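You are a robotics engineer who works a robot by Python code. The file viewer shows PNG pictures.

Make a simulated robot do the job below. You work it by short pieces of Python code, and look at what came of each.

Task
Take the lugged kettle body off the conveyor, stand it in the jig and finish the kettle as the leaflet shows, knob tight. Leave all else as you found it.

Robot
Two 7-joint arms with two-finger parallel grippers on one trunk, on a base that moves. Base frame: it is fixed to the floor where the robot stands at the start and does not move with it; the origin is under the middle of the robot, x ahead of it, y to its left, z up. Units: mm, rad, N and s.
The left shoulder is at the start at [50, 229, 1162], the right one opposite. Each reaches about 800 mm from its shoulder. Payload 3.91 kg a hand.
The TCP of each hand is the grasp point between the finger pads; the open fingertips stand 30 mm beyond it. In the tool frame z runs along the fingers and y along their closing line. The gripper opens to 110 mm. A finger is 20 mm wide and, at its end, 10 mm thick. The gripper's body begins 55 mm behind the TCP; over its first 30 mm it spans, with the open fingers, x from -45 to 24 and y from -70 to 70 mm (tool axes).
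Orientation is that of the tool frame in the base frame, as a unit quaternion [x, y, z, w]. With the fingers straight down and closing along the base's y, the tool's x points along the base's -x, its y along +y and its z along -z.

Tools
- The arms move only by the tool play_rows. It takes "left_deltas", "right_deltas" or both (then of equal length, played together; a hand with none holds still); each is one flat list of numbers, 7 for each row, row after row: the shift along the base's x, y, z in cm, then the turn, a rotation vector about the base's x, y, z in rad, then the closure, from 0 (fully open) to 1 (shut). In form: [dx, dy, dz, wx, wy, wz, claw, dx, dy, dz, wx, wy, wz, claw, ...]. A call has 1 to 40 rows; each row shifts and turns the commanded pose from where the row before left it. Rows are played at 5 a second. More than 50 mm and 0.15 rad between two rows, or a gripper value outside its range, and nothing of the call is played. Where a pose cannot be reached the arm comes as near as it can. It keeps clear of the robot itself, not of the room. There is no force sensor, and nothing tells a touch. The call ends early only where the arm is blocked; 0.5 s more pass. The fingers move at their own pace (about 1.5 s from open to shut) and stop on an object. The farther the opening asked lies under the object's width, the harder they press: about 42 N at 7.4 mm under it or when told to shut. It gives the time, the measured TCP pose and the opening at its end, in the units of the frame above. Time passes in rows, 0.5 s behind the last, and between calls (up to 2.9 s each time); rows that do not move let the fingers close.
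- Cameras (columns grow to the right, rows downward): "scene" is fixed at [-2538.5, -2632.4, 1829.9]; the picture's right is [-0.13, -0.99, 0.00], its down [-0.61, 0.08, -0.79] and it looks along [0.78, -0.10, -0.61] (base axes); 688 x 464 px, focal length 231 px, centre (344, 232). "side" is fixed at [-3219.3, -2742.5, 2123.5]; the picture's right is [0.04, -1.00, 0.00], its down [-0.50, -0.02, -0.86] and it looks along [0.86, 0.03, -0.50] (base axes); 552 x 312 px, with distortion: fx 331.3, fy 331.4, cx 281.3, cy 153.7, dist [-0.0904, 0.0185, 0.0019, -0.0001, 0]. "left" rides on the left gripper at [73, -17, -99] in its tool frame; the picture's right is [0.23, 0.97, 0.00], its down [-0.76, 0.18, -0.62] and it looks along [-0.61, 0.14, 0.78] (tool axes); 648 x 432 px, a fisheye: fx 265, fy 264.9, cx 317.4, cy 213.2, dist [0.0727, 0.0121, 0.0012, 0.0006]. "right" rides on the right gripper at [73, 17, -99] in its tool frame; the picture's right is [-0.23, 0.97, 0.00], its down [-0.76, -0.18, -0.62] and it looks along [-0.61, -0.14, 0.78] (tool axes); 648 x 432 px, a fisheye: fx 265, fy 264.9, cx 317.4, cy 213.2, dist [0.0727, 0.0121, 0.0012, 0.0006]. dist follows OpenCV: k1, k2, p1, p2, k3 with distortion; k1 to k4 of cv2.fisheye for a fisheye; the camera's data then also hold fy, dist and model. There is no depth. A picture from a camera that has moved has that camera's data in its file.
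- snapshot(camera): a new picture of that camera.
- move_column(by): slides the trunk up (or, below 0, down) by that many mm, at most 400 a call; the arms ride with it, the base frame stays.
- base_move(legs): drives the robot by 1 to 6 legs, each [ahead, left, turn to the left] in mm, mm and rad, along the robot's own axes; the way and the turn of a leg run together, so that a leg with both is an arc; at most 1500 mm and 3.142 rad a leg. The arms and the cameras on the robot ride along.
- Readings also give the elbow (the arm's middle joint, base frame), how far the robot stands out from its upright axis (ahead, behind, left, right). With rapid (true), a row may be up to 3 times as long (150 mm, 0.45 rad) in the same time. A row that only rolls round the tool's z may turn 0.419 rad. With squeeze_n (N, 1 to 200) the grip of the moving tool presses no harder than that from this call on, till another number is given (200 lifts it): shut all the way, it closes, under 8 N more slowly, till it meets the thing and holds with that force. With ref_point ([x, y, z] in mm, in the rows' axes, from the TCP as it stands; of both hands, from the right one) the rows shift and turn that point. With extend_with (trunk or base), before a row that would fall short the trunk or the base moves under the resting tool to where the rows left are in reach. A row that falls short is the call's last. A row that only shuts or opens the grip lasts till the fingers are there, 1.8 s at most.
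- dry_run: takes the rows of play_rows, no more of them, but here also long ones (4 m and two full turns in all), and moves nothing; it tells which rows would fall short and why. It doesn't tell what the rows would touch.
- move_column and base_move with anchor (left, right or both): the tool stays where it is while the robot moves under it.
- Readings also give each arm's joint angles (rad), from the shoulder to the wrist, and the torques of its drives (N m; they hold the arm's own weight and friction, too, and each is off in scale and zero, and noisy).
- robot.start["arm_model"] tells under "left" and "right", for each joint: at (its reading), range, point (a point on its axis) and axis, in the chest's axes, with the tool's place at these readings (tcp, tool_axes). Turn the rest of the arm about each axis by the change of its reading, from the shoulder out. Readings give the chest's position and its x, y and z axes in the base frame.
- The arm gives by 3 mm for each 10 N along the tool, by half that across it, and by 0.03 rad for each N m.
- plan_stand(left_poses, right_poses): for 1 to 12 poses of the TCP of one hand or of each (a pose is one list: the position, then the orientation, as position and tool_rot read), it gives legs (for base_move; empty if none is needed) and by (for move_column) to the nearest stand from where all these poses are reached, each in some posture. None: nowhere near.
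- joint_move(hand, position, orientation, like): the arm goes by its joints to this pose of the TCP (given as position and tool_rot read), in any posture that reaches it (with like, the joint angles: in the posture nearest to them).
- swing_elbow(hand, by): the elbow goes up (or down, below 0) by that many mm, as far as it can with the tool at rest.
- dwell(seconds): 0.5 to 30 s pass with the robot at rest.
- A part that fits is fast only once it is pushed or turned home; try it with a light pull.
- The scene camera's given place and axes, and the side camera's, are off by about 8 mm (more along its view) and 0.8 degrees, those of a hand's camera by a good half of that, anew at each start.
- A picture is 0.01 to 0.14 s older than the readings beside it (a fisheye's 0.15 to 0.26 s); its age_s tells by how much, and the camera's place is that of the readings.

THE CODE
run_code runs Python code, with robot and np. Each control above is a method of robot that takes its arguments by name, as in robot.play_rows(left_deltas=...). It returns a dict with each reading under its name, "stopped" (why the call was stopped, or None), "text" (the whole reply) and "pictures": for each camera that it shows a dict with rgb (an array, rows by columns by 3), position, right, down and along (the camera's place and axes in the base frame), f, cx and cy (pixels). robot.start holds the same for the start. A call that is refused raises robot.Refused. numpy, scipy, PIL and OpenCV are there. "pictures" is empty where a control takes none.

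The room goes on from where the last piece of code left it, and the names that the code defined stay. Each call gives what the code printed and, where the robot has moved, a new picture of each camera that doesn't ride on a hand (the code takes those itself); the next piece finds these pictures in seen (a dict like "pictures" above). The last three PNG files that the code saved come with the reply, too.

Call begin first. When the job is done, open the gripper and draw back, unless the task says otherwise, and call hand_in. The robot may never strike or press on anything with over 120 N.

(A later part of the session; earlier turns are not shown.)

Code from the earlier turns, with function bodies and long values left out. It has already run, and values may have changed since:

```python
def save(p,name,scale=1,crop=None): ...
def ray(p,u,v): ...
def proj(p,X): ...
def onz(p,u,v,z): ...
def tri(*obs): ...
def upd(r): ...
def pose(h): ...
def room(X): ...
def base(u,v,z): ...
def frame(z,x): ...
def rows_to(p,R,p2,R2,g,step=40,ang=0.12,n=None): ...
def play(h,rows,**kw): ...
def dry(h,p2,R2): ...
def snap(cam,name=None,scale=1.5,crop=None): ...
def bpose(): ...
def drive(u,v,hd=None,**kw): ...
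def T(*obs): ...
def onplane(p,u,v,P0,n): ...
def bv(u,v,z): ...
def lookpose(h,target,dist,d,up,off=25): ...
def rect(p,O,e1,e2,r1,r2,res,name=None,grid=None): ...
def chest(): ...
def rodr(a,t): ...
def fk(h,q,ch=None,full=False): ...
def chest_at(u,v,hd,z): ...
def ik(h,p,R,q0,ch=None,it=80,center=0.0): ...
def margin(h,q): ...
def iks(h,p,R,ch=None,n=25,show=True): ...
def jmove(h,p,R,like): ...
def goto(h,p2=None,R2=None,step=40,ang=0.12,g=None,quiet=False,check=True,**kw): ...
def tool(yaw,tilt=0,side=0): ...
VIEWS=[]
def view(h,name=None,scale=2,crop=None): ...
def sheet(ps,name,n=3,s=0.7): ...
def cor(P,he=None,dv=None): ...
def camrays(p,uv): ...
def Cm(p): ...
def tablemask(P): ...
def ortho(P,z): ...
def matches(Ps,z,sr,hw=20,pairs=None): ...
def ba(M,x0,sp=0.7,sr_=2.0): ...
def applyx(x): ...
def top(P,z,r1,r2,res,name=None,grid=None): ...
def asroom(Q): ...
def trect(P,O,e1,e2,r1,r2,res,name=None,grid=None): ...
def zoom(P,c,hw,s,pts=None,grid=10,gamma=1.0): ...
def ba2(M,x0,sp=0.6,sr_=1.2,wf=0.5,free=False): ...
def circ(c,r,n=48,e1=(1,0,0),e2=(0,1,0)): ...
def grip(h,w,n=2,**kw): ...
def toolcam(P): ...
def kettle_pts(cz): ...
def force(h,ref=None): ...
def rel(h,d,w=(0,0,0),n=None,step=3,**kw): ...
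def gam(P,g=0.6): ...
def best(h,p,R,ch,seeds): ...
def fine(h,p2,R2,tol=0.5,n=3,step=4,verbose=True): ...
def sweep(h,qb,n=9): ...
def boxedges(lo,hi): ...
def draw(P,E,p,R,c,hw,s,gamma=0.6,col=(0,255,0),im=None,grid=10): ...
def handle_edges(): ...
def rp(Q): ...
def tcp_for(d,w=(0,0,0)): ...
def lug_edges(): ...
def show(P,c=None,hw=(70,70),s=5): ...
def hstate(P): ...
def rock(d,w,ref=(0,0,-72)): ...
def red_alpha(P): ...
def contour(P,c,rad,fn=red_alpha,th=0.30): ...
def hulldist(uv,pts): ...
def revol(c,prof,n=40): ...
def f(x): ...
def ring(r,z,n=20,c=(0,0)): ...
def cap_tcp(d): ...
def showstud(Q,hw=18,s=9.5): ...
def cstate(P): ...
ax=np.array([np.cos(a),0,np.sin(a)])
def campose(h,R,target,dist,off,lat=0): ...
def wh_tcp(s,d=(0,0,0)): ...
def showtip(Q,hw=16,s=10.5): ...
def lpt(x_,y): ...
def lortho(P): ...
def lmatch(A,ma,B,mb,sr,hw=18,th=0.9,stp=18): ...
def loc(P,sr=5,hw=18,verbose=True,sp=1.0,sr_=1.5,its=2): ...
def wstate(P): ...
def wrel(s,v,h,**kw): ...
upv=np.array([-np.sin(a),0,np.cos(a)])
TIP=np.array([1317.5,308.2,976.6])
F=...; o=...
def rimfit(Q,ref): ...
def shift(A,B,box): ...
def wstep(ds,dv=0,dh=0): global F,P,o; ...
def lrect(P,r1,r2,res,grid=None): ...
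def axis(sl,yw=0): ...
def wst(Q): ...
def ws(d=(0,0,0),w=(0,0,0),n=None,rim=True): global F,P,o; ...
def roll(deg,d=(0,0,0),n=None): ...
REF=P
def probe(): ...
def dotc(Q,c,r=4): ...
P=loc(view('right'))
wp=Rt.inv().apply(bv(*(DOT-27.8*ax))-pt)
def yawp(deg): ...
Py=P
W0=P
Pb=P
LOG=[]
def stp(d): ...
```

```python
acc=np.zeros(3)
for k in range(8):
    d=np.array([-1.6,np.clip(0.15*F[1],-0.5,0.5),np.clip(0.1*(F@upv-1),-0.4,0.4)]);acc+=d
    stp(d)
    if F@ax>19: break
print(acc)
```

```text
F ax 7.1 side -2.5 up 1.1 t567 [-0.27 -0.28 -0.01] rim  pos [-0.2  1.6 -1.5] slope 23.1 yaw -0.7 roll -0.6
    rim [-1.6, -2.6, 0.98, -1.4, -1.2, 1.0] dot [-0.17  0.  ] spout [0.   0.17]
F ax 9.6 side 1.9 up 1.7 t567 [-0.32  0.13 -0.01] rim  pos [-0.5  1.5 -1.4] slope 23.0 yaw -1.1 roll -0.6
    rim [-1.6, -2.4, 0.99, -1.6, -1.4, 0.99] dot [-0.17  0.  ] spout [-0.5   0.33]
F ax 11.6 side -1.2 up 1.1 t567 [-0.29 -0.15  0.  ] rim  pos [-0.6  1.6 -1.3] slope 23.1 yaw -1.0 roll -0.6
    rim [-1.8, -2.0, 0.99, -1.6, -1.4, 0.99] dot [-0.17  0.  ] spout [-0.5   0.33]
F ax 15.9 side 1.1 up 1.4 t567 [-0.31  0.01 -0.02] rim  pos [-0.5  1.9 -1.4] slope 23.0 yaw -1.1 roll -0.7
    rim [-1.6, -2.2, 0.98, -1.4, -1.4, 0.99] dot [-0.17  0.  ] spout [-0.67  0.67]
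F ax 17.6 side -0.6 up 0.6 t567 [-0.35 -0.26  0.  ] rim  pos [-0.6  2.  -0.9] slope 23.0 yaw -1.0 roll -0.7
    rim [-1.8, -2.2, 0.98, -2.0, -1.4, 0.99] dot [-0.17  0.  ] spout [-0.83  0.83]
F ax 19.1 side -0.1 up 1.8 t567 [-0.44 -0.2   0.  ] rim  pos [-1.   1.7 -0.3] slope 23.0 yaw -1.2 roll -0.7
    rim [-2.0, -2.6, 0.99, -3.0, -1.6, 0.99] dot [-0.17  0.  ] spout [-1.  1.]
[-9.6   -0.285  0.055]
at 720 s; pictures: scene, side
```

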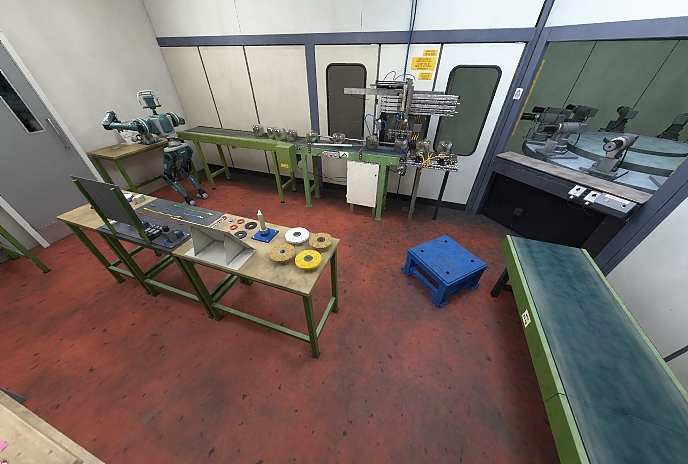

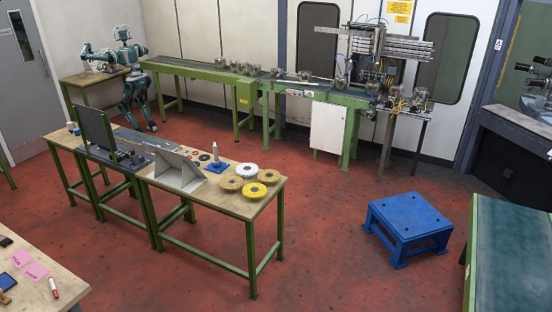

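```python
stp((4,0,0));stp((3.5,0,0));stp((2,0,0))
if F@ax>3.5: stp((1,0,0))
W0=P;Pb=P
for d_ in (1.5,1.5,1.5):
    yawp(d_)
    if abs(F[1])>3.5: break
```

```text
F ax 13.5 side -1.3 up 2.1 t567 [-0.38 -0.08 -0.01] rim  pos [-0.7  2.1 -0.2] slope 23.0 yaw -1.0 roll -0.6
    rim [-2.8, -2.4, 0.98, -3.2, -1.2, 0.99] dot [-0.17  0.  ] spout [-0.83  1.  ]
F ax 9.7 side 0.1 up 1.7 t567 [-0.25  0.11 -0.01] rim  pos [-0.4  1.8 -1.2] slope 23.1 yaw -1.0 roll -0.6
    rim [-2.0, -2.4, 0.99, -1.8, -1.4, 0.99] dot [-0.17  0.17] spout [-0.67  0.5 ]
F ax 5.8 side -0.9 up 1.5 t567 [-0.28 -0.05 -0.01] rim  pos [-0.4  1.8 -1.7] slope 23.1 yaw -0.8 roll -0.6
    rim [-1.4, -2.4, 0.99, -1.2, -1.2, 0.99] dot [-0.17  0.17] spout [-0.33  0.17]
F ax 4.1 side -1.3 up 0.5 t567 [-0.14 -0.13  0.  ] rim  pos [-0.4  1.8 -1.6] slope 23.2 yaw -0.8 roll -0.6
    rim [-1.2, -2.4, 0.99, -1.4, -1.2, 0.99] dot [-0.17  0.17] spout [-0.33  0.  ]
F ax 4.4 side -1.0 up 0.2 t567 [-0.04 -0.14  0.  ] rim  pos [-0.3  1.8 -1.2] slope 23.3 yaw 0.7 roll -0.7
    rim [-0.6, -0.2, 0.99, -0.6, 0.6, 0.99] dot (array([0., 0.]), 1.0)
F ax 4.6 side -1.7 up 0.4 t567 [-0.1  -0.14  0.01] rim  pos [-0.3  2.  -1.4] slope 23.5 yaw 2.9 roll -0.6
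    rim [-0.4, 1.0, 0.98, -0.2, 1.6, 0.99] dot (array([0., 0.]), 1.0)
F ax 6.4 side 2.1 up -0.5 t567 [ 0.03  0.33 -0.02] rim  pos [-0.   1.4 -1.1] slope 23.3 yaw 4.0 roll -0.7
    rim [-0.8, 0.8, 0.98, -0.6, 1.8, 0.98] dot (array([0., 0.]), 1.0)
at 728 s; pictures: scene, side
```

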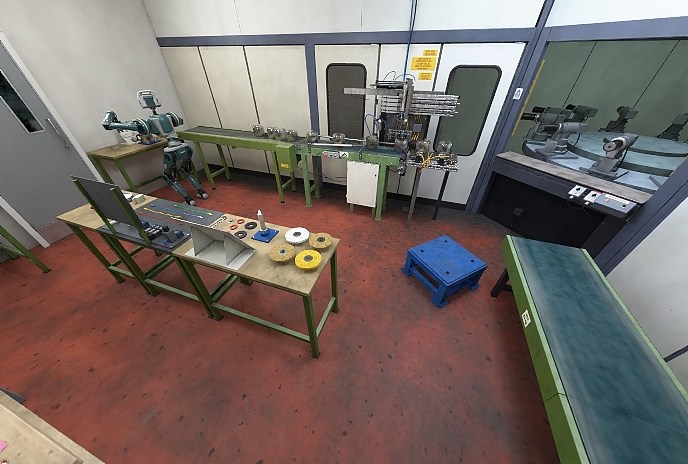

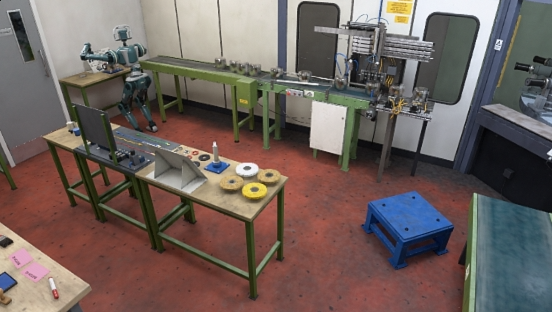

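```python
yawp(-2.0);yawp(-1.6)
acc=np.zeros(3)
for k in range(10):
    d=np.array([-2.5 if F@ax<18 else -1.5,np.clip(0.15*F[1],-0.5,0.5),np.clip(0.1*(F@upv-1),-0.4,0.4)]);acc+=d
    stp(d)
    if F@ax>27: break
print(acc)
```

```text
F ax 4.0 side 1.8 up -0.1 t567 [-0.01  0.13 -0.01] rim  pos [-0.   1.4 -1.5] slope 23.2 yaw 2.3 roll -0.7
    rim [0.0, -0.2, 0.99, 0.0, 1.0, 0.99] dot (array([0., 0.]), 1.0)
F ax 2.8 side 1.5 up 0.8 t567 [-0.14  0.15 -0.01] rim  pos [-0.2  1.4 -1.4] slope 23.0 yaw 0.7 roll -0.7
    rim [-0.2, -0.2, 0.99, -0.2, 0.4, 0.99] dot (array([0., 0.]), 1.0)
F ax 5.4 side -1.0 up 2.0 t567 [-0.38 -0.18  0.02] rim  pos [-0.3  1.5 -1.4] slope 22.9 yaw 0.7 roll -0.7
    rim [-0.4, 0.0, 1.0, -0.2, 0.4, 0.99] dot [0. 0.] spout [2. 0.]
F ax 10.6 side 3.0 up 0.3 t567 [-0.07  0.23 -0.01] rim  pos [-0.7  1.3 -0.8] slope 23.3 yaw -0.3 roll -0.7
    rim [-0.8, 0.0, 1.0, -1.2, 0.0, 0.99] dot [0. 0.] spout [0.83 0.  ]
F ax 14.8 side -2.7 up 2.3 t567 [-0.43 -0.41  0.01] rim  pos [-0.7  1.7 -0.6] slope 23.1 yaw -0.1 roll -0.8
    rim [-1.0, 0.0, 0.99, -1.4, 0.2, 1.0] dot [0. 0.] spout [0.67 0.33]
F ax 20.2 side -1.5 up 1.4 t567 [-0.42 -0.26 -0.01] rim  pos [-0.8  1.9 -0.3] slope 23.0 yaw 0.1 roll -0.6
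    rim [-1.4, 0.6, 0.99, -1.8, 0.4, 0.99] dot [0. 0.] spout [1.   0.67]
F ax 21.9 side 0.5 up 2.4 t567 [-0.53 -0.17  0.  ] rim  pos [-0.9  1.9 -0.5] slope 22.9 yaw -0.0 roll -0.7
    rim [-0.4, 0.0, 0.99, -1.4, 0.2, 0.99] dot [0. 0.] spout [0.83 0.83]
F ax 25.1 side -2.2 up 2.0 t567 [-0.59 -0.16 -0.02] rim  pos [-1.5  1.9  0.4] slope 22.9 yaw -0.2 roll -0.8
    rim [-0.6, 0.2, 0.98, -2.6, 0.2, 0.98] dot [0.   0.17] spout [0.67 1.17]
F ax 25.9 side -2.3 up 3.5 t567 [-0.74 -0.32  0.  ] rim  pos [-1.9  2.   0.4] slope 22.9 yaw -0.1 roll -0.8
    rim [-0.8, -0.2, 0.99, -2.6, 0.2, 0.99] dot [0.   0.67] spout [0.67 1.33]
F ax 26.4 side -0.4 up 3.2 t567 [-0.62  0.03 -0.01] rim  pos [-3.   2.1  1. ] slope 22.9 yaw -0.3 roll -0.6
    rim [-2.8, -0.6, 0.99, -4.0, 0.2, 0.99] dot [0.17 2.5 ] spout [0.33 1.83]
F ax 26.3 side 1.0 up 3.2 t567 [-0.64  0.03 -0.02] rim  pos [-5.   2.   1.1] slope 22.9 yaw -0.3 roll -0.6
    rim [-2.8, -0.6, 0.98, -4.6, 0.0, 0.98] dot [0.17 4.83] spout [0.5  2.67]
F ax 26.4 side 0.8 up 1.7 t567 [-0.62  0.11 -0.03] rim  pos [-5.8  2.1  1. ] slope 22.9 yaw -0.4 roll -0.7
    rim [-1.8, -0.2, 0.97, -4.4, 0.2, 0.98] dot [0.  5.5] spout [0.67 3.17]
[-19.     -0.615   1.114]
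at 741 s; pictures: scene, side
```

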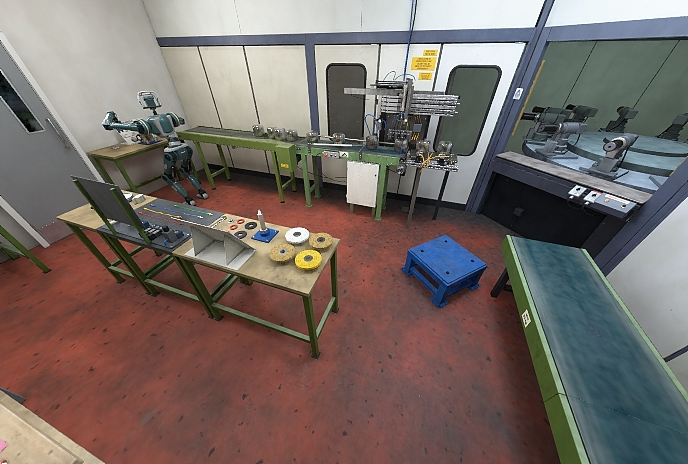

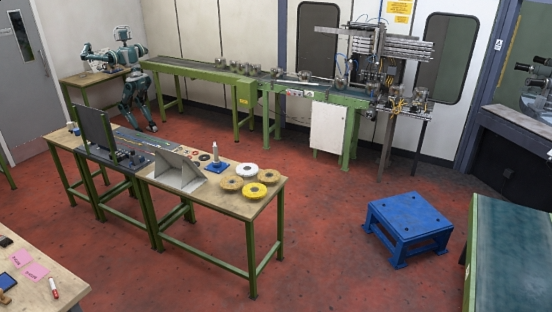

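```python
stp((5,0.3,-0.8));stp((4,0.2,-0.6));stp((3,0,-0.3))
for k in range(4):
    if F@ax>3: stp((1.2,0,0))
```

```text
F ax 18.8 side 1.4 up 2.3 t567 [-0.48  0.07 -0.02] rim  pos [-5.7  2.   1.2] slope 23.0 yaw -0.1 roll -0.6
    rim [-3.4, -0.4, 0.97, -5.0, 0.4, 0.99] dot [0.17 5.67] spout [0.83 2.83]
F ax 12.1 side -2.5 up 1.7 t567 [-0.33 -0.24  0.  ] rim  pos [-5.5  2.  -0.6] slope 23.1 yaw 0.2 roll -0.7
    rim [-1.0, 0.0, 0.98, -2.4, 0.4, 0.99] dot [0.17 5.67] spout [1.17 2.17]
F ax 8.7 side -1.1 up 1.3 t567 [-0.17 -0.03 -0.01] rim  pos [-5.1  2.  -1. ] slope 23.2 yaw 0.3 roll -0.5
    rim [-1.6, -0.2, 0.98, -2.2, 0.6, 0.99] dot [0.17 5.67] spout [1.   1.67]
F ax 6.6 side -1.5 up 0.3 t567 [-0.06 -0.09  0.  ] rim  pos [-5.2  2.  -1.4] slope 23.3 yaw 0.4 roll -0.5
    rim [-1.2, -0.4, 0.98, -1.6, 0.6, 0.99] dot [0.17 5.67] spout [1.17 1.5 ]
F ax 3.5 side -0.2 up 0.4 t567 [ 0.05  0.11 -0.02] rim  pos [-5.   1.7 -1.8] slope 23.3 yaw 0.4 roll -0.5
    rim [-1.2, -0.6, 0.99, -1.0, 0.4, 0.99] dot [0.17 5.67] spout [1.5  1.17]
F ax 1.8 side -0.7 up -0.5 t567 [ 0.14  0.05 -0.02] rim  pos [-4.6  1.6 -2.3] slope 23.3 yaw 0.6 roll -0.5
    rim [-0.4, 0.0, 0.98, -0.2, 0.6, 0.99] dot [0.17 5.67] spout [1.83 1.  ]
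at 748 s; pictures: scene, side
```

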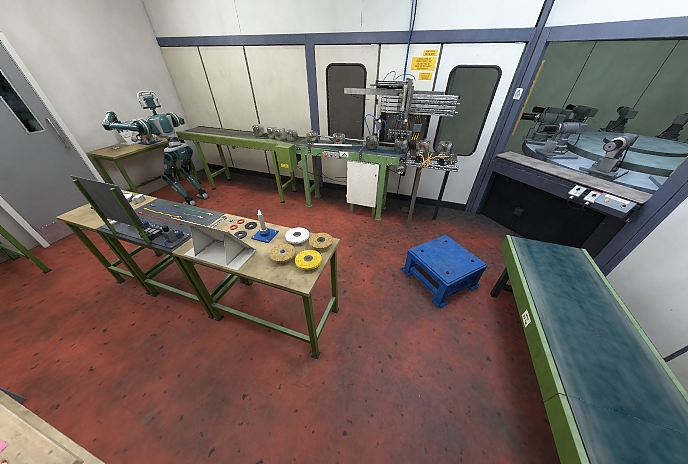

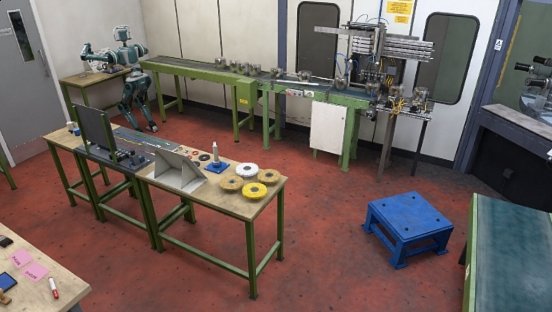

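```python
wp=wp-[0,0,4.9]
W0=P;Pb=P
def yawp(deg):
    ws((0,0,0),upv*np.radians(deg),n=2,rim=False);print('    rim',rimfit(P,W0),'dot',shift(Pb,P,(315,198,327,209)))
for d_ in (1.5,1.5,1.5):
    yawp(d_)
    if abs(F[1])>3.0: break
```

```text
F ax 2.0 side -0.3 up -0.6 t567 [ 0.19  0.14 -0.01] rim  pos [ 0.2  1.1 -1.8] slope 23.5 yaw 1.9 roll -0.7
    rim [0.2, -0.2, 0.98, -0.4, 0.2, 0.99] dot (array([0., 0.]), 1.0)
F ax 3.4 side 0.7 up 0.4 t567 [-0.02  0.26 -0.01] rim  pos [ 0.3  1.1 -2.4] slope 23.3 yaw 3.4 roll -0.8
    rim [0.6, -0.2, 0.98, 0.2, 1.0, 0.99] dot (array([0., 0.]), 1.0)
F ax 4.1 side -1.6 up -0.0 t567 [-0.08 -0.11 -0.02] rim  pos [ 0.4  1.7 -2.5] slope 22.9 yaw 5.4 roll -0.9
    rim [0.8, 0.2, 0.98, 0.4, 2.0, 0.98] dot (array([0., 0.]), 1.0)
at 751 s; pictures: scene, side
```

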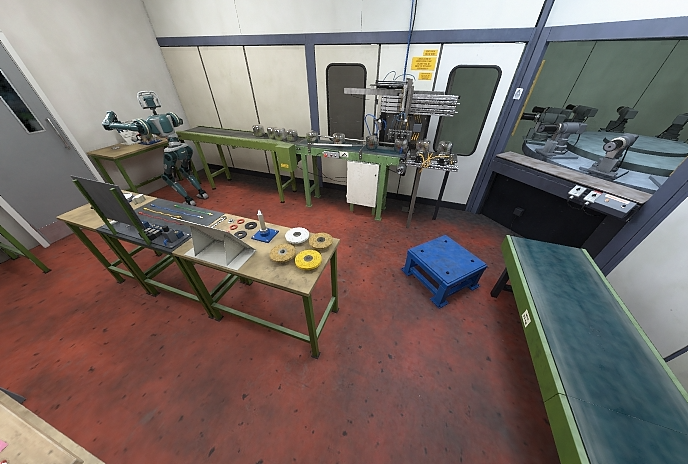

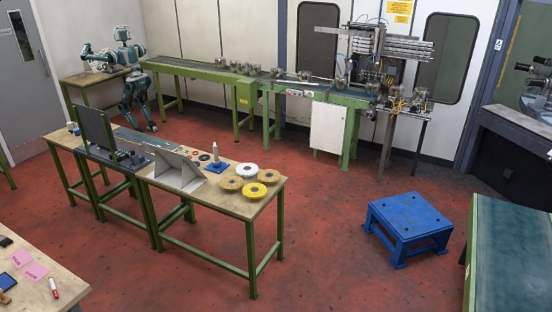

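```python
yawp(-2.5);yawp(-2.5)
W0=P;Pb=P
def stp(d):
    ws(d,rim=False);r_=rimfit(P,W0);s_=shift(Pb,P,(306,136,340,153));d_=shift(Pb,P,(315,198,327,209));print('    rim',r_,'dot',d_[0],'spout',s_[0]);LOG.append((o.copy(),F@ax,r_,s_[0],P))
for k in range(8):
    stp((0.7,0,0))
    if F@ax<-2: break
```

```text
F ax 3.5 side -0.4 up -1.1 t567 [ 0.12 -0.13 -0.01] rim  pos [ 0.1  1.6 -1.5] slope 23.2 yaw 2.7 roll -0.6
    rim [-0.6, -0.2, 0.98, -1.0, 1.0, 0.99] dot (array([0., 0.]), 1.0)
F ax 2.6 side 1.5 up 0.3 t567 [-0.05  0.11 -0.01] rim  pos [ 0.1  1.4 -2.3] slope 23.4 yaw -0.1 roll -0.6
    rim [-0.2, 0.0, 0.99, 0.0, -0.4, 0.99] dot (array([0., 0.]), 1.0)
F ax 2.0 side 1.6 up -1.1 t567 [ 0.1   0.09 -0.01] rim  pos [ 0.1  1.2 -2.1] slope 23.5 yaw -0.1 roll -0.6
    rim [-0.2, -0.8, 0.99, 0.0, 0.0, 1.0] dot [0. 0.] spout [0.17 0.  ]
F ax 0.1 side -0.6 up 0.1 t567 [ 0.02 -0.02 -0.01] rim  pos [ 0.3  1.1 -2.1] slope 23.5 yaw -0.1 roll -0.6
    rim [0.0, -0.8, 0.98, 0.0, -0.2, 1.0] dot [0. 0.] spout [ 0.33 -0.17]
F ax -0.5 side 0.6 up 0.0 t567 [ 0.01 -0.02 -0.02] rim  pos [ 0.3  1.1 -2.1] slope 23.5 yaw -0.1 roll -0.6
    rim [0.0, -0.8, 0.98, 0.0, -0.2, 1.0] dot [0. 0.] spout [ 0.33 -0.17]
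F ax -1.4 side -0.2 up -0.4 t567 [ 0.06 -0.05 -0.02] rim  pos [ 1.8  1.5 -1.4] slope 23.5 yaw -0.0 roll -0.6
    rim [-0.4, -1.2, 0.98, -0.4, 0.0, 0.99] dot [0. 0.] spout [ 0.   -0.17]
F ax -0.7 side -1.2 up -0.2 t567 [ 0.01 -0.06  0.  ] rim  pos [ 2.5  1.7 -2. ] slope 23.5 yaw -0.1 roll -0.7
    rim [0.2, 0.2, 0.99, 0.0, 0.2, 0.99] dot [0. 0.] spout [-0.5 -1. ]
F ax -0.8 side 0.7 up -0.7 t567 [ 0.1  -0.01 -0.01] rim  pos [ 3.8  0.9 -1.8] slope 23.5 yaw -0.2 roll -0.7
    rim [0.6, -1.0, 0.97, 0.2, -0.2, 0.99] dot [0. 0.] spout [ 0.33 -1.67]
F ax -0.8 side 0.0 up -0.4 t567 [ 0.11  0.   -0.01] rim  pos [ 3.8  0.9 -1.8] slope 23.5 yaw -0.2 roll -0.7
    rim [0.6, -0.8, 0.98, 0.2, -0.2, 0.99] dot [0. 0.] spout [ 0.33 -1.67]
F ax -0.7 side -1.0 up -0.2 t567 [ 0.01 -0.02  0.  ] rim  pos [ 4.9  1.6 -2.1] slope 23.5 yaw -0.0 roll -0.7
    rim [0.4, 0.2, 1.0, 0.2, 0.0, 0.99] dot [0. 0.] spout [-0.17 -2.5 ]
at 761 s; pictures: scene, side
```

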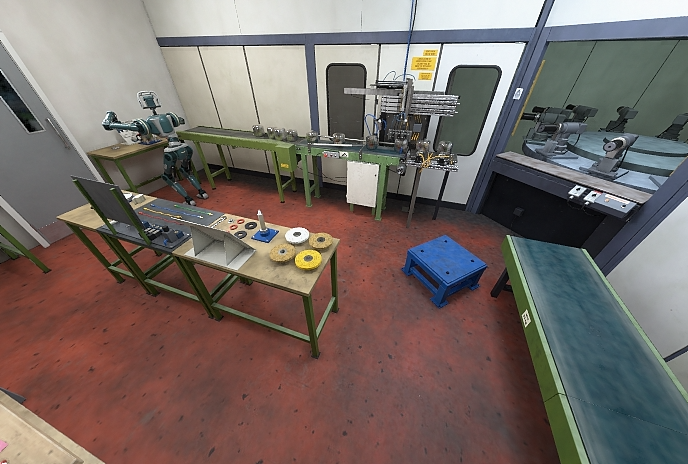

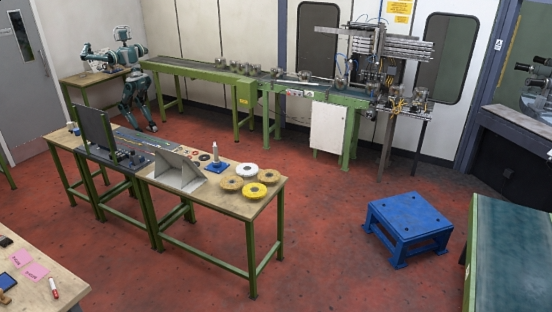

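```python
HIST=[]
for i in range(105,241):
    Q=loc(VIEWS[i],verbose=False);pt,Rt=Q['true'];zt=-room(Rt.apply([0,0,1]));xr=room(Rt.apply([1,0,0]))
    mid=room(pt+Rt.apply([1.2,0,31.3]))-(TIP-5*ax)
    try: dd=dotc(Q,dotc(Q,(321,200),9),4)
    except: dd=(0,0)
    r_=rimfit(Q,REF)
    HIST.append(Q)
    print(i,'w %.0f'%Q['w'],'pos %.1f %.1f %.1f'%(mid@ax,mid[1],mid@upv),'sl %.1f yaw %.1f roll %.0f'%(np.degrees(np.arcsin(zt[2])),np.degrees(np.arctan2(zt[1],zt[0])),np.degrees(np.arctan2(xr[1],xr@upv))),'dot %.1f %.1f'%dd,'rim',r_[:2],r_[3:5])
```

```text
.2]
156 w 23 pos 1.6 0.3 -0.3 sl 21.9 yaw -0.4 roll -0 dot 321.2 197.1 rim [0.2, -0.2] [-0.4, -0.2]
157 w 23 pos 1.6 -0.2 0.1 sl 22.1 yaw -0.2 roll -0 dot 321.2 197.1 rim [0.2, -0.8] [-0.8, -0.2]
158 w 23 pos 1.7 -0.4 0.2 sl 22.1 yaw -0.2 roll -0 dot 321.2 197.1 rim [0.2, -0.4] [-1.0, -0.2]
159 w 23 pos 1.8 -0.7 0.2 sl 22.2 yaw -0.1 roll -0 dot 321.2 197.1 rim [0.0, 0.0] [-0.8, -0.4]
160 w 23 pos 2.1 -0.7 0.1 sl 22.2 yaw 0.0 roll -0 dot 321.2 197.1 rim [0.2, 0.0] [-0.2, -0.2]
161 w 35 pos 2.1 -0.7 0.2 sl 22.2 yaw 0.0 roll -0 dot 322.8 201.6 rim [0.2, 0.0] [0.2, -0.2]
162 w 50 pos 62.3 0.1 -0.2 sl 22.2 yaw 0.1 roll -0 dot 316.5 192.4 rim [0.4, 0.4] [1.2, -0.2]
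163 w 50 pos 30.5 -32.7 -14.6 sl 16.4 yaw -43.9 roll -36 dot 323.0 198.1 rim [-8.0, 6.0] [2.0, -5.6]
164 w 50 pos 50.5 -1.4 -5.5 sl 14.1 yaw 1.3 roll -0 dot nan nan rim [2.8, -0.6] [-8.0, -1.2]
165 w 50 pos 32.9 0.9 -3.1 sl 14.1 yaw 0.7 roll -0 dot 322.3 200.1 rim [1.8, -0.6] [8.0, -0.2]
166 w 50 pos 31.2 0.8 -4.8 sl 14.1 yaw 1.3 roll -0 dot 315.2 204.9 rim [3.6, -1.0] [8.0, 0.4]
167 w 38 pos 5.3 -1.5 0.2 sl 14.1 yaw 1.3 roll -0 dot 322.7 196.3 rim [1.4, -1.2] [2.0, 0.2]
168 w 38 pos 3.3 -0.8 0.1 sl 13.9 yaw 0.1 roll -0 dot 321.6 196.2 rim [1.4, -1.0] [1.6, 0.0]
169 w 38 pos 3.5 -0.7 0.8 sl 14.1 yaw 0.2 roll 0 dot 321.8 197.2 rim [1.8, 0.0] [2.0, 0.2]
170 w 38 pos 2.0 -0.2 0.6 sl 14.1 yaw 0.2 roll 0 dot 320.5 198.0 rim [0.8, -1.6] [1.4, 0.2]
171 w 23 pos 2.1 -0.2 0.7 sl 14.1 yaw 0.3 roll 0 dot 321.5 197.4 rim [0.8, -1.6] [1.4, 0.4]
172 w 23 pos 2.9 -0.1 0.6 sl 14.0 yaw 0.3 roll 0 dot 321.5 197.4 rim [0.4, -1.4] [1.4, 0.4]
173 w 23 pos 4.2 -0.4 0.5 sl 17.7 yaw 0.2 roll 0 dot 321.5 197.4 rim [0.2, -1.6] [0.8, 0.2]
174 w 23 pos 3.2 -0.6 0.4 sl 21.3 yaw 0.1 roll -0 dot 321.5 197.4 rim [0.8, 0.2] [0.8, -0.2]
175 w 23 pos 2.3 -0.7 0.4 sl 21.1 yaw 0.1 roll -0 dot 321.5 197.4 rim [0.6, 0.0] [0.8, -0.2]
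176 w 23 pos 1.8 -1.0 1.0 sl 23.5 yaw 0.4 roll 0 dot 321.5 197.4 rim [-0.2, 0.8] [0.0, -0.4]
177 w 23 pos 1.8 -1.0 1.0 sl 24.9 yaw 0.2 roll 0 dot 321.5 197.4 rim [-0.2, 0.8] [0.0, -0.4]
178 w 23 pos 1.9 -0.1 0.6 sl 27.1 yaw 0.6 roll -0 dot 321.5 197.4 rim [1.0, 0.6] [0.6, -0.2]
179 w 23 pos 1.9 -0.5 1.2 sl 29.3 yaw 0.1 roll -0 dot 321.5 197.4 rim [0.4, 0.6] [-0.2, -0.8]
180 w 23 pos 1.9 -0.6 1.2 sl 29.3 yaw 0.1 roll -0 dot 321.5 197.4 rim [0.4, 0.6] [-0.2, -0.8]
181 w 23 pos 2.0 -0.6 1.4 sl 30.9 yaw 0.3 roll -0 dot 321.5 197.4 rim [1.2, -2.6] [-0.6, -0.8]
182 w 23 pos 1.9 -0.7 1.5 sl 32.5 yaw 0.2 roll 0 dot 321.5 197.5 rim [2.4, -6.0] [-0.8, -1.2]
183 w 23 pos 2.3 -0.8 1.4 sl 34.1 yaw 0.4 roll 0 dot 321.6 197.9 rim [0.6, -3.4] [-1.0, -1.6]
184 w 23 pos 1.7 -0.3 0.1 sl 23.0 yaw 0.6 roll -0 dot 321.6 197.9 rim [0.4, 0.8] [0.6, 0.0]
185 w 23 pos 1.8 -0.2 0.2 sl 23.1 yaw 0.5 roll -0 dot 321.6 197.9 rim [0.4, 0.8] [0.4, 0.0]
186 w 23 pos 1.6 0.6 0.7 sl 23.0 yaw 0.7 roll 3 dot 321.6 198.1 rim [0.4, 0.6] [0.2, 1.2]
187 w 23 pos 2.7 -0.2 0.2 sl 22.9 yaw 0.4 roll 0 dot 321.6 198.0 rim [1.0, 0.6] [1.4, 0.2]
188 w 23 pos 1.4 -0.2 0.7 sl 22.9 yaw 0.5 roll -0 dot 321.6 198.0 rim [0.6, 0.8] [0.4, 0.2]
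189 w 23 pos 1.2 -0.8 1.3 sl 22.9 yaw 0.4 roll -0 dot 321.6 198.0 rim [-0.4, 0.0] [-0.4, -0.2]
190 w 23 pos 1.1 -0.5 0.7 sl 22.8 yaw 0.4 roll -0 dot 321.6 198.0 rim [0.8, 0.0] [0.4, 0.0]
191 w 23 pos 1.3 -0.2 1.5 sl 22.7 yaw 0.2 roll -0 dot 321.6 198.0 rim [-0.6, 0.0] [-0.8, 0.0]
192 w 23 pos 1.3 -0.2 1.4 sl 22.7 yaw 0.3 roll -0 dot 321.6 198.0 rim [-0.4, -0.2] [-0.8, 0.0]
193 w 23 pos 1.0 -0.3 1.4 sl 22.7 yaw -0.0 roll 3 dot 321.4 198.3 rim [0.2, -0.4] [-0.8, 0.6]
194 w 23 pos 1.0 -0.4 1.2 sl 23.0 yaw -0.0 roll -3 dot 321.4 198.4 rim [-0.2, 0.4] [-0.8, -1.0]
195 w 23 pos 0.8 -0.2 1.4 sl 22.9 yaw 0.0 roll -0 dot 321.4 198.4 rim [0.0, 0.6] [-1.0, 0.0]
196 w 23 pos 1.0 -0.0 1.1 sl 22.8 yaw 0.2 roll -0 dot 321.4 198.4 rim [-0.4, 0.6] [-0.6, 0.0]
197 w 23 pos 0.9 0.3 1.1 sl 22.8 yaw 0.1 roll 15 dot 320.6 198.8 rim [-0.2, -2.6] [-0.4, 4.0]
198 w 23 pos 0.2 0.4 1.0 sl 22.9 yaw 0.1 roll 30 dot 321.9 199.1 rim [0.2, 3.2] [-1.0, 3.8]
199 w 23 pos 0.3 0.2 0.3 sl 22.7 yaw 0.5 roll 45 dot 322.1 199.3 rim [8.0, -5.6] [-1.2, 6.0]
200 w 23 pos -0.5 0.6 0.4 sl 22.7 yaw 0.7 roll 60 dot 321.9 199.3 rim [-8.0, 6.0] [-8.0, 6.0]
201 w 23 pos -0.3 0.6 0.1 sl 22.5 yaw 1.0 roll 75 dot 321.5 199.3 rim [-8.0, 6.0] [-0.6, 6.0]
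202 w 23 pos -0.3 0.8 0.4 sl 22.4 yaw 0.6 roll 90 dot 322.9 198.8 rim [-8.0, 6.0] [-8.0, 6.0]
203 w 23 pos -0.7 0.5 0.3 sl 22.3 yaw 0.9 roll 105 dot 322.0 199.0 rim [-8.0, 6.0] [-8.0, 6.0]
204 w 23 pos 0.3 1.3 -0.6 sl 22.1 yaw 0.8 roll 120 dot 321.5 197.9 rim [8.0, -6.0] [-8.0, 6.0]
205 w 23 pos -1.2 1.7 -0.3 sl 22.5 yaw 0.3 roll 90 dot 323.7 198.5 rim [-8.0, 6.0] [-5.2, 6.0]
206 w 23 pos -1.7 1.4 -0.3 sl 22.6 yaw 0.1 roll 60 dot 322.6 201.0 rim [8.0, -5.2] [-8.0, 5.6]
207 w 23 pos -1.7 0.8 0.6 sl 22.9 yaw 0.2 roll 30 dot 322.0 202.4 rim [0.0, -5.2] [-0.8, 3.4]
208 w 23 pos -2.5 0.5 -0.1 sl 23.0 yaw -0.4 roll 0 dot 321.6 202.2 rim [0.0, 0.0] [0.0, 0.0]
209 w 23 pos -2.5 0.7 0.0 sl 23.0 yaw -0.3 roll 0 dot 321.5 202.2 rim [0.0, 0.0] [-0.2, 0.2]
210 w 23 pos -2.4 1.1 -0.2 sl 23.0 yaw -0.2 roll -0 dot 321.5 202.2 rim [0.4, 0.0] [0.2, 0.2]
211 w 23 pos -2.5 1.1 -0.0 sl 23.0 yaw -0.3 roll -0 dot 321.5 202.2 rim [0.2, 0.2] [0.0, 0.2]
212 w 23 pos -2.4 1.2 -0.1 sl 22.9 yaw -0.2 roll -0 dot 321.5 202.2 rim [0.4, 0.4] [0.2, 0.2]
213 w 23 pos -2.6 1.2 -0.5 sl 22.9 yaw -0.4 roll -0 dot 321.6 202.3 rim [1.2, 0.4] [0.8, 0.2]
214 w 23 pos -2.5 1.4 -0.1 sl 22.6 yaw -0.3 roll 2 dot 321.7 202.2 rim [0.2, -0.4] [0.2, 1.0]
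215 w 23 pos -2.8 1.4 0.0 sl 22.8 yaw -0.4 roll -0 dot 321.7 202.2 rim [0.6, 0.8] [0.0, 0.2]
216 w 23 pos -2.8 1.4 -0.1 sl 22.7 yaw -0.4 roll -0 dot 321.7 202.2 rim [0.8, 0.4] [0.2, 0.0]
217 w 23 pos -2.8 1.5 -0.2 sl 22.8 yaw -0.4 roll -0 dot 321.8 202.3 rim [0.8, 0.2] [0.2, 0.0]
218 w 23 pos -2.8 1.7 0.0 sl 22.7 yaw -0.6 roll -0 dot 321.9 202.4 rim [0.0, 0.2] [-0.2, 0.2]
219 w 23 pos -4.2 1.9 0.2 sl 22.8 yaw -0.4 roll 2 dot 321.7 203.8 rim [-0.2, -0.6] [-0.8, 1.2]
220 w 23 pos -4.3 2.0 -0.2 sl 22.6 yaw -0.3 roll -0 dot 321.6 204.0 rim [-0.2, -0.2] [-0.2, 0.6]
221 w 23 pos -4.5 2.0 -0.2 sl 22.6 yaw -0.3 roll -0 dot 321.6 204.1 rim [-0.2, -0.2] [-0.2, 0.6]
222 w 23 pos -6.6 2.4 -1.4 sl 22.5 yaw -0.3 roll -0 dot 321.6 206.2 rim [1.6, -0.6] [1.2, 0.8]
223 w 23 pos -8.4 1.9 -0.7 sl 22.7 yaw -0.3 roll -0 dot 321.5 207.7 rim [-0.2, 0.4] [-0.4, 0.6]
224 w 23 pos -9.1 2.0 -0.6 sl 22.7 yaw -0.3 roll -0 dot 321.5 208.0 rim [-0.4, 0.2] [-0.6, 0.6]
225 w 23 pos -9.3 2.3 -0.9 sl 22.6 yaw -0.4 roll -0 dot 321.6 208.1 rim [0.4, -0.8] [-0.2, 0.6]
226 w 23 pos -9.4 2.5 -0.9 sl 22.7 yaw -0.5 roll 2 dot 321.8 208.1 rim [0.2, -0.6] [-0.2, 1.4]
227 w 23 pos -9.5 2.7 -1.0 sl 22.5 yaw -0.5 roll -0 dot 321.8 206.6 rim [0.6, 0.0] [0.0, 0.8]
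228 w 23 pos -9.4 2.8 -1.2 sl 22.5 yaw -0.5 roll -0 dot 321.9 206.9 rim [0.8, -0.6] [0.2, 0.8]
229 w 23 pos -9.4 2.6 -1.4 sl 22.6 yaw -0.6 roll -0 dot 321.9 206.8 rim [0.6, 0.0] [0.4, 0.6]
230 w 23 pos -9.4 2.6 -1.6 sl 22.6 yaw -0.6 roll -0 dot 321.9 206.8 rim [0.6, 0.4] [0.6, 0.6]
231 w 23 pos -9.4 2.2 -1.2 sl 22.8 yaw -0.7 roll 0 dot 321.9 207.2 rim [0.2, -0.4] [0.0, 0.4]
232 w 23 pos -9.2 2.1 -1.1 sl 22.8 yaw -0.6 roll 0 dot 321.9 207.1 rim [0.4, -0.4] [0.0, 0.4]
233 w 23 pos -8.8 2.3 -1.6 sl 22.8 yaw -0.7 roll -0 dot 321.8 208.2 rim [1.0, 0.0] [0.6, 0.4]
234 w 23 pos -8.4 1.7 -1.6 sl 22.9 yaw -0.6 roll -0 dot 321.7 208.2 rim [1.0, 0.2] [0.4, 0.2]
235 w 23 pos -8.1 1.4 -1.8 sl 22.8 yaw -0.3 roll 0 dot 321.4 208.2 rim [1.2, -0.4] [0.8, 0.4]
236 w 23 pos -6.3 0.6 -1.9 sl 22.9 yaw -0.2 roll -0 dot 321.5 208.2 rim [2.2, -1.4] [1.8, -0.6]
237 w 23 pos -4.8 0.8 -2.1 sl 23.0 yaw -0.1 roll -0 dot 321.4 208.1 rim [3.6, -1.2] [3.0, -0.6]
238 w 23 pos -6.5 0.3 -2.0 sl 22.8 yaw -0.1 roll -0 dot 321.4 208.0 rim [2.0, -1.2] [2.0, -1.0]
239 w 23 pos -6.7 0.7 -1.7 sl 22.7 yaw 0.0 roll 0 dot 321.4 207.9 rim [1.0, -1.4] [1.2, -0.8]
240 w 45 pos -7.1 0.9 -2.2 sl 23.2 yaw -0.1 roll -0 dot 321.8 208.5 rim [2.0, -1.4] [2.0, -0.6]
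at 761 s; pictures: none, as the robot has not moved
```

```python
for k,Q in enumerate(HIST[:57]):
    i=k+105;pt,Rt=Q['true'];zt=-room(Rt.apply([0,0,1]));xr=room(Rt.apply([1,0,0]))
    mid=room(pt+Rt.apply([1.2,0,31.3]))-(TIP-5*ax)
    dd=dotc(Q,dotc(Q,(321,198),9),4);r_=rimfit(Q,REF)
    print(i,'%.1f %.1f %.1f'%(mid@ax,mid[1],mid@upv),'sl %.1f y %.1f r %.0f'%(np.degrees(np.arcsin(zt[2])),np.degrees(np.arctan2(zt[1],zt[0])),np.degrees(np.arctan2(xr[1],xr@upv))),'dot %.1f %.1f'%dd,r_[:2],r_[3:5])
```

```text
105 47.0 2.0 0.4 sl 22.4 y -0.1 r -0 dot 321.1 194.7 [0.4, 0.2] [1.0, 0.2]
106 23.8 -2.4 0.7 sl 22.4 y -0.2 r -0 dot 321.1 194.7 [0.4, 0.4] [0.4, -0.6]
107 18.9 -0.3 0.1 sl 22.3 y -0.2 r -0 dot 321.1 194.7 [0.4, 0.2] [0.6, 0.0]
108 15.1 -0.3 0.5 sl 22.4 y -0.2 r -0 dot 321.1 194.7 [0.2, 0.8] [0.4, -0.2]
109 14.3 -0.5 0.6 sl 22.4 y -0.1 r -0 dot 321.1 194.7 [0.6, 0.2] [0.6, -0.2]
110 13.1 0.1 1.1 sl 22.4 y -0.2 r -0 dot 321.1 194.7 [-0.2, 1.0] [0.2, 0.0]
111 11.7 -0.3 1.1 sl 22.4 y -0.2 r -0 dot 321.1 194.7 [0.0, 0.2] [0.2, -0.2]
112 8.8 -0.1 -0.0 sl 22.4 y -0.2 r -0 dot 321.1 194.7 [1.0, 0.6] [0.8, 0.0]
113 8.3 0.0 -0.0 sl 22.4 y -0.2 r -0 dot 321.1 194.6 [1.0, 0.4] [1.0, 0.0]
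114 6.3 -0.6 0.5 sl 22.4 y -0.1 r -0 dot 321.1 194.7 [0.0, -0.8] [0.0, -0.2]
115 5.4 -0.9 0.5 sl 22.5 y -0.2 r -0 dot 321.1 194.6 [0.4, -0.2] [0.0, -0.4]
116 4.5 -1.1 0.3 sl 22.5 y -0.2 r -0 dot 321.1 194.7 [0.6, -0.6] [0.4, -0.4]
117 2.3 -0.3 0.2 sl 22.3 y -0.2 r -0 dot 321.1 194.6 [0.6, 0.2] [0.4, -0.2]
118 2.3 -0.4 0.1 sl 22.3 y -0.2 r -0 dot 321.1 194.6 [0.4, 0.0] [0.4, -0.2]
119 2.0 -0.0 0.1 sl 22.3 y -0.2 r -0 dot 321.1 194.6 [0.2, 0.6] [0.2, 0.0]
120 1.9 0.1 0.2 sl 22.3 y -0.3 r -0 dot 321.1 194.7 [0.2, 0.4] [0.0, 0.0]
121 2.1 0.4 0.2 sl 22.2 y -0.2 r -0 dot 321.1 194.7 [0.4, -0.4] [0.0, 0.0]
122 2.0 0.4 0.1 sl 22.2 y -0.3 r -0 dot 321.1 194.7 [0.2, -0.4] [0.0, 0.0]
123 2.2 0.7 0.1 sl 22.2 y -0.1 r -0 dot 321.1 194.7 [-0.4, 0.4] [-0.2, 0.4]
124 2.4 0.3 0.1 sl 22.4 y -0.1 r -0 dot 321.1 194.7 [-0.4, -0.4] [-0.2, 0.0]
125 3.3 0.6 0.1 sl 22.4 y -0.2 r -0 dot 321.1 194.6 [0.8, 0.4] [0.4, 0.2]
126 5.5 0.7 0.3 sl 22.5 y -0.1 r -0 dot 321.1 194.7 [0.6, 0.4] [0.6, 0.2]
127 2.2 -0.4 1.0 sl 22.3 y -0.3 r -0 dot 321.1 194.7 [-0.2, 0.4] [-0.6, -0.4]
128 2.0 -0.1 0.9 sl 22.3 y -0.2 r -0 dot 321.1 194.7 [0.0, 0.4] [-0.6, -0.2]
129 2.0 0.1 0.7 sl 22.2 y -0.3 r -0 dot 321.1 194.7 [-0.2, 0.6] [-0.4, -0.2]
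130 1.8 0.3 1.2 sl 22.0 y -0.4 r -0 dot 321.2 194.9 [-0.6, -0.2] [-1.2, 0.0]
131 1.7 0.5 1.3 sl 21.9 y -0.4 r -0 dot 321.1 195.1 [-0.8, -0.2] [-1.6, 0.0]
132 1.4 0.2 1.5 sl 21.9 y -0.5 r -0 dot 321.1 195.2 [-0.8, 0.2] [-2.0, -0.2]
133 1.4 0.3 2.0 sl 22.0 y -0.6 r -0 dot 321.1 195.1 [-1.2, 0.0] [-2.6, 0.0]
134 1.5 0.3 2.8 sl 22.0 y -0.6 r -0 dot 321.1 195.1 [-2.0, -0.4] [-3.6, -0.2]
135 1.6 0.6 1.8 sl 21.9 y -0.4 r -0 dot 321.1 195.1 [-1.2, 0.4] [-2.4, 0.0]
136 2.6 0.7 1.0 sl 21.9 y -0.3 r -0 dot 321.0 195.1 [-0.6, -0.4] [-1.4, 0.0]
137 2.9 0.8 1.1 sl 22.0 y -0.3 r -0 dot 321.1 195.1 [-1.0, 0.0] [-1.6, 0.0]
138 3.1 1.5 0.3 sl 22.1 y -0.1 r -0 dot 321.1 195.2 [0.6, -0.4] [-0.4, 0.4]
139 3.8 1.0 -0.3 sl 22.1 y -0.2 r -0 dot 321.1 195.2 [1.4, -0.2] [0.8, 0.0]
140 6.2 1.5 0.2 sl 22.3 y 0.0 r 0 dot 321.1 195.2 [2.4, -0.8] [1.4, 0.2]
141 6.7 1.1 -0.1 sl 22.3 y -0.1 r -0 dot 321.1 195.2 [4.0, -0.2] [2.4, -0.2]
142 7.3 0.9 0.2 sl 22.4 y -0.2 r -0 dot 321.1 195.2 [3.2, -0.2] [2.0, 0.0]
143 10.6 -0.1 0.9 sl 22.3 y -0.1 r 0 dot 321.1 195.2 [3.0, -0.2] [1.6, -0.2]
144 8.2 0.5 0.5 sl 22.2 y 0.1 r 0 dot 321.1 195.2 [3.0, 0.6] [2.2, 0.0]
145 5.1 -0.7 0.2 sl 22.2 y -0.0 r -0 dot 321.1 195.2 [3.2, -0.4] [2.0, -0.6]
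146 3.6 -0.2 -0.3 sl 22.2 y 0.1 r 0 dot 321.1 195.2 [1.0, 0.0] [1.4, 0.0]
147 2.1 -0.1 -0.1 sl 22.2 y -0.0 r -0 dot 321.1 195.2 [0.6, 0.0] [0.4, -0.2]
148 1.9 0.0 0.2 sl 22.2 y -0.1 r -0 dot 321.0 195.2 [0.4, -0.6] [0.0, 0.0]
149 1.8 0.1 0.6 sl 22.1 y -0.2 r -0 dot 321.1 195.2 [-0.4, 0.0] [-0.6, 0.0]
150 1.7 0.4 0.8 sl 22.1 y -0.2 r -0 dot 321.0 195.2 [-0.6, -0.4] [-1.2, 0.0]
151 1.6 0.7 -0.4 sl 21.9 y -0.3 r -0 dot 321.0 195.2 [0.6, 0.0] [0.0, 0.2]
152 1.5 0.6 -0.7 sl 21.8 y -0.5 r -0 dot 321.1 195.2 [0.8, 0.0] [0.4, 0.0]
153 1.4 0.5 -0.9 sl 21.8 y -0.5 r -0 dot 321.1 195.2 [0.8, 0.0] [0.4, 0.0]
154 1.3 0.5 -0.3 sl 21.8 y -0.6 r -0 dot 321.1 195.2 [0.4, 0.2] [-0.4, -0.2]
155 1.5 0.6 0.4 sl 21.7 y -0.7 r -0 dot 321.2 195.2 [-0.8, -1.0] [-1.4, -0.2]
156 1.6 0.3 -0.3 sl 21.9 y -0.4 r -0 dot 321.1 195.3 [0.2, -0.2] [-0.4, -0.2]
157 1.6 -0.2 0.1 sl 22.1 y -0.2 r -0 dot 321.1 195.2 [0.2, -0.8] [-0.8, -0.2]
158 1.7 -0.4 0.2 sl 22.1 y -0.2 r -0 dot 321.1 195.3 [0.2, -0.4] [-1.0, -0.2]
159 1.8 -0.7 0.2 sl 22.2 y -0.1 r -0 dot 321.1 195.2 [0.0, 0.0] [-0.8, -0.4]
160 2.1 -0.7 0.1 sl 22.2 y 0.0 r -0 dot 321.1 195.2 [0.2, 0.0] [-0.2, -0.2]
161 2.1 -0.7 0.2 sl 22.2 y 0.0 r -0 dot 322.8 201.6 [0.2, 0.0] [0.2, -0.2]
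at 761 s; pictures: none, as the robot has not moved
```

```python
o_in=o.copy();print(o_in)
ws((20,0,0))
P_out=P
ws((-8,0,0))
for k in range(3):
    e=np.array([14,1.3,-1.9])-o
    if np.abs(e[1:]).max()<0.4: break
    ws((e[0]*0.8,e[1],e[2]))
save(zoom(P,(321,170),(60,60),7,gamma=0.7),'a.png')
```

```text
[ 4.933  1.567 -2.087]
F ax -0.9 side 1.1 up -0.6 t567 [ 0.03 -0.01 -0.01] rim [0.8, 0.0, 0.99, 1.2, 0.4, 0.98] pos [25.   2.  -2.9] slope 23.4 yaw -0.1 roll -0.7
F ax -0.1 side 0.4 up 0.0 t567 [ 0.03  0.   -0.01] rim [1.6, 0.8, 0.99, 1.6, 0.4, 0.99] pos [17.   1.7 -3. ] slope 23.4 yaw -0.1 roll -0.8
F ax -0.5 side 0.9 up 0.2 t567 [ 0.03  0.   -0.02] rim [0.4, 0.4, 0.99, 0.6, 0.2, 0.99] pos [14.9  0.9 -1.5] slope 23.4 yaw -0.1 roll -0.7
F ax -0.6 side -0.9 up 0.0 t567 [ 0.03 -0.01 -0.01] rim [0.6, 0.0, 0.98, 0.6, 0.4, 0.99] pos [14.5  1.8 -1.4] slope 23.4 yaw -0.1 roll -0.7
F ax -0.7 side 1.1 up 0.1 t567 [ 0.02 -0.01 -0.01] rim [-0.4, 0.2, 1.0, 0.0, 0.2, 0.99] pos [13.7  0.4 -1.8] slope 23.5 yaw -0.0 roll -0.6
at 769 s; pictures: scene, side, a.png
```

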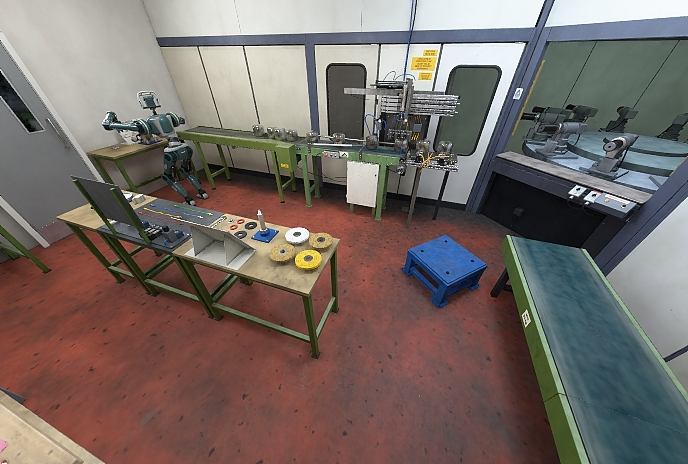

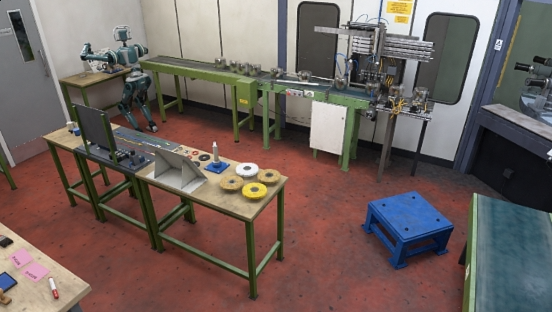

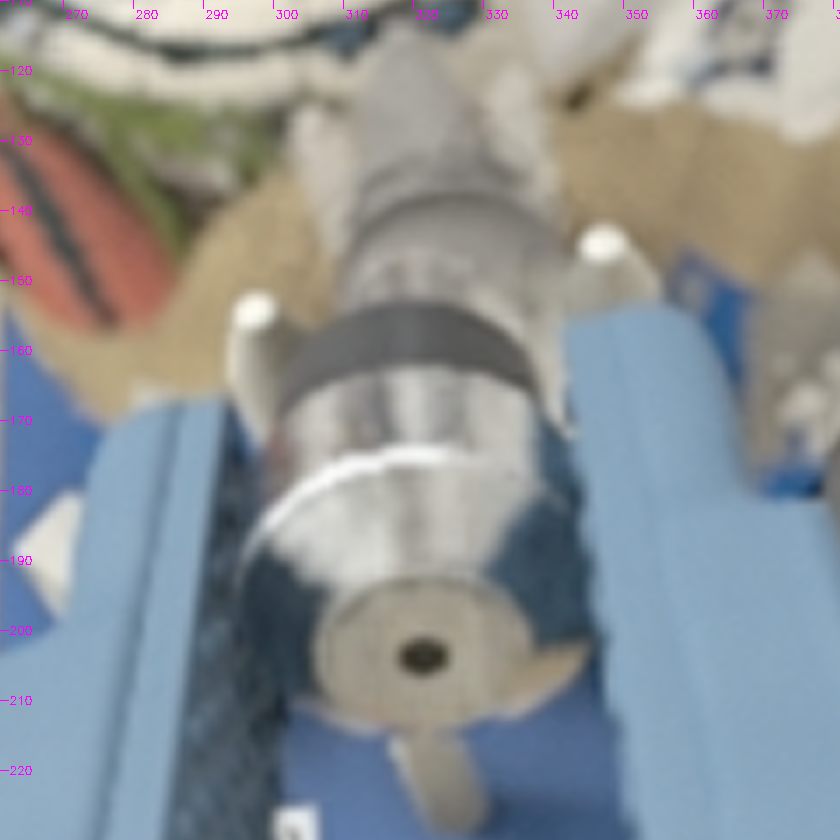

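```python
stp((-1.5,0.5,0))
for k in range(16):
    if o[0]>2 and F@ax>4: print('early contact');break
    stp((-1.5 if F@ax<4 else -2.0,np.clip(0.15*F[1],-0.5,0.5) if F@ax>3 else 0,0))
    if F@ax>17: break
```

```text
F ax 0.1 side -0.2 up -0.6 t567 [ 0.03  0.   -0.02] rim  pos [12.1  1.4 -1.4] slope 23.5 yaw -0.1 roll -0.7
    rim [0.8, -0.2, 0.99, 0.2, -0.2, 0.99] dot [0. 0.] spout [-0.67 -5.83]
F ax 0.2 side 0.4 up 0.1 t567 [ 0.02 -0.01 -0.01] rim  pos [10.9  1.3 -2.2] slope 23.5 yaw -0.1 roll -0.7
    rim [0.6, 0.0, 1.0, 0.4, -0.2, 0.99] dot [0. 0.] spout [-0.17 -6.  ]
F ax 0.1 side 0.9 up 0.2 t567 [ 0.04  0.03 -0.01] rim  pos [ 9.1  0.8 -2.4] slope 23.5 yaw -0.1 roll -0.7
    rim [0.6, -1.0, 0.98, 0.2, -0.2, 0.99] dot [0. 0.] spout [ 0.33 -5.5 ]
F ax -0.3 side 1.5 up -0.1 t567 [ 0.05  0.05 -0.01] rim  pos [ 8.3  0.6 -1.9] slope 23.5 yaw -0.1 roll -0.6
    rim [-0.2, -0.8, 0.99, 0.0, -0.2, 0.99] dot [0. 0.] spout [ 0.5  -4.67]
F ax 0.0 side 0.4 up 0.1 t567 [ 0.01  0.01 -0.02] rim  pos [ 6.3  0.9 -2.6] slope 23.5 yaw -0.1 roll -0.7
    rim [0.4, -0.2, 0.99, 0.2, -0.4, 0.99] dot [0. 0.] spout [ 0. -4.]
F ax -0.4 side -0.9 up -0.2 t567 [-0.01 -0.1   0.  ] rim  pos [ 5.1  1.4 -2.2] slope 23.5 yaw -0.1 roll -0.7
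    rim [0.2, -0.2, 1.0, 0.2, -0.2, 1.0] dot [0. 0.] spout [-0.33 -2.5 ]
F ax 0.3 side 0.1 up 0.2 t567 [-0.02  0.05 -0.01] rim  pos [ 3.1  0.8 -2.6] slope 23.5 yaw -0.2 roll -0.7
    rim [1.2, -0.8, 0.98, 0.4, -0.4, 0.99] dot [0. 0.] spout [ 0.   -2.17]
F ax 1.7 side 0.4 up 1.3 t567 [-0.34  0.18  0.  ] rim  pos [ 2.2  1.1 -2.8] slope 23.3 yaw -0.1 roll -0.7
    rim [0.4, -1.0, 0.99, 0.6, -0.2, 1.0] dot [0. 0.] spout [ 0.17 -1.17]
F ax 1.8 side 1.5 up 2.2 t567 [-0.45  0.24  0.  ] rim  pos [ 1.3  0.8 -2.7] slope 23.3 yaw -0.1 roll -0.7
    rim [0.6, -0.8, 0.98, 0.6, -0.2, 0.99] dot [0. 0.] spout [ 0.33 -0.67]
F ax 1.7 side -0.4 up 2.1 t567 [-0.46 -0.01  0.01] rim  pos [ 0.4  1.  -2.5] slope 23.3 yaw -0.0 roll -0.7
    rim [0.2, -0.8, 0.99, 0.2, 0.0, 1.0] dot [0. 0.] spout [ 0.33 -0.17]
F ax 4.1 side -1.0 up 1.6 t567 [-0.33 -0.06  0.  ] rim  pos [ 0.1  1.1 -2.4] slope 23.4 yaw -0.1 roll -0.6
    rim [0.0, -0.8, 0.99, 0.2, 0.0, 1.0] dot [0. 0.] spout [0.17 0.  ]
F ax 6.6 side -0.7 up 2.2 t567 [-0.47 -0.26 -0.01] rim  pos [-0.   1.5 -2.4] slope 23.3 yaw -0.1 roll -0.7
    rim [0.4, 0.2, 0.98, 0.2, 0.0, 1.0] dot [0. 0.] spout [0.   0.17]
F ax 12.3 side 0.3 up 1.8 t567 [-0.37 -0.14  0.  ] rim  pos [-0.   1.3 -2.1] slope 23.5 yaw -0.3 roll -0.7
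    rim [-0.4, -0.2, 1.0, -0.4, -0.2, 0.99] dot [0. 0.] spout [-0.33  0.17]
F ax 13.7 side -1.0 up 3.3 t567 [-0.51 -0.03  0.01] rim  pos [-0.   1.3 -2.1] slope 23.4 yaw -0.3 roll -0.7
    rim [-0.2, 0.2, 1.0, -0.4, -0.2, 1.0] dot [ 0.   -0.17] spout [-0.33  0.17]
F ax 17.6 side -2.7 up 1.7 t567 [-0.31 -0.32  0.04] rim  pos [-0.1  1.3 -2. ] slope 23.5 yaw -0.4 roll -0.7
    rim [-0.2, 0.2, 1.0, -0.4, -0.2, 1.0] dot [ 0.   -0.17] spout [-0.5   0.17]
at 785 s; pictures: scene, side
```

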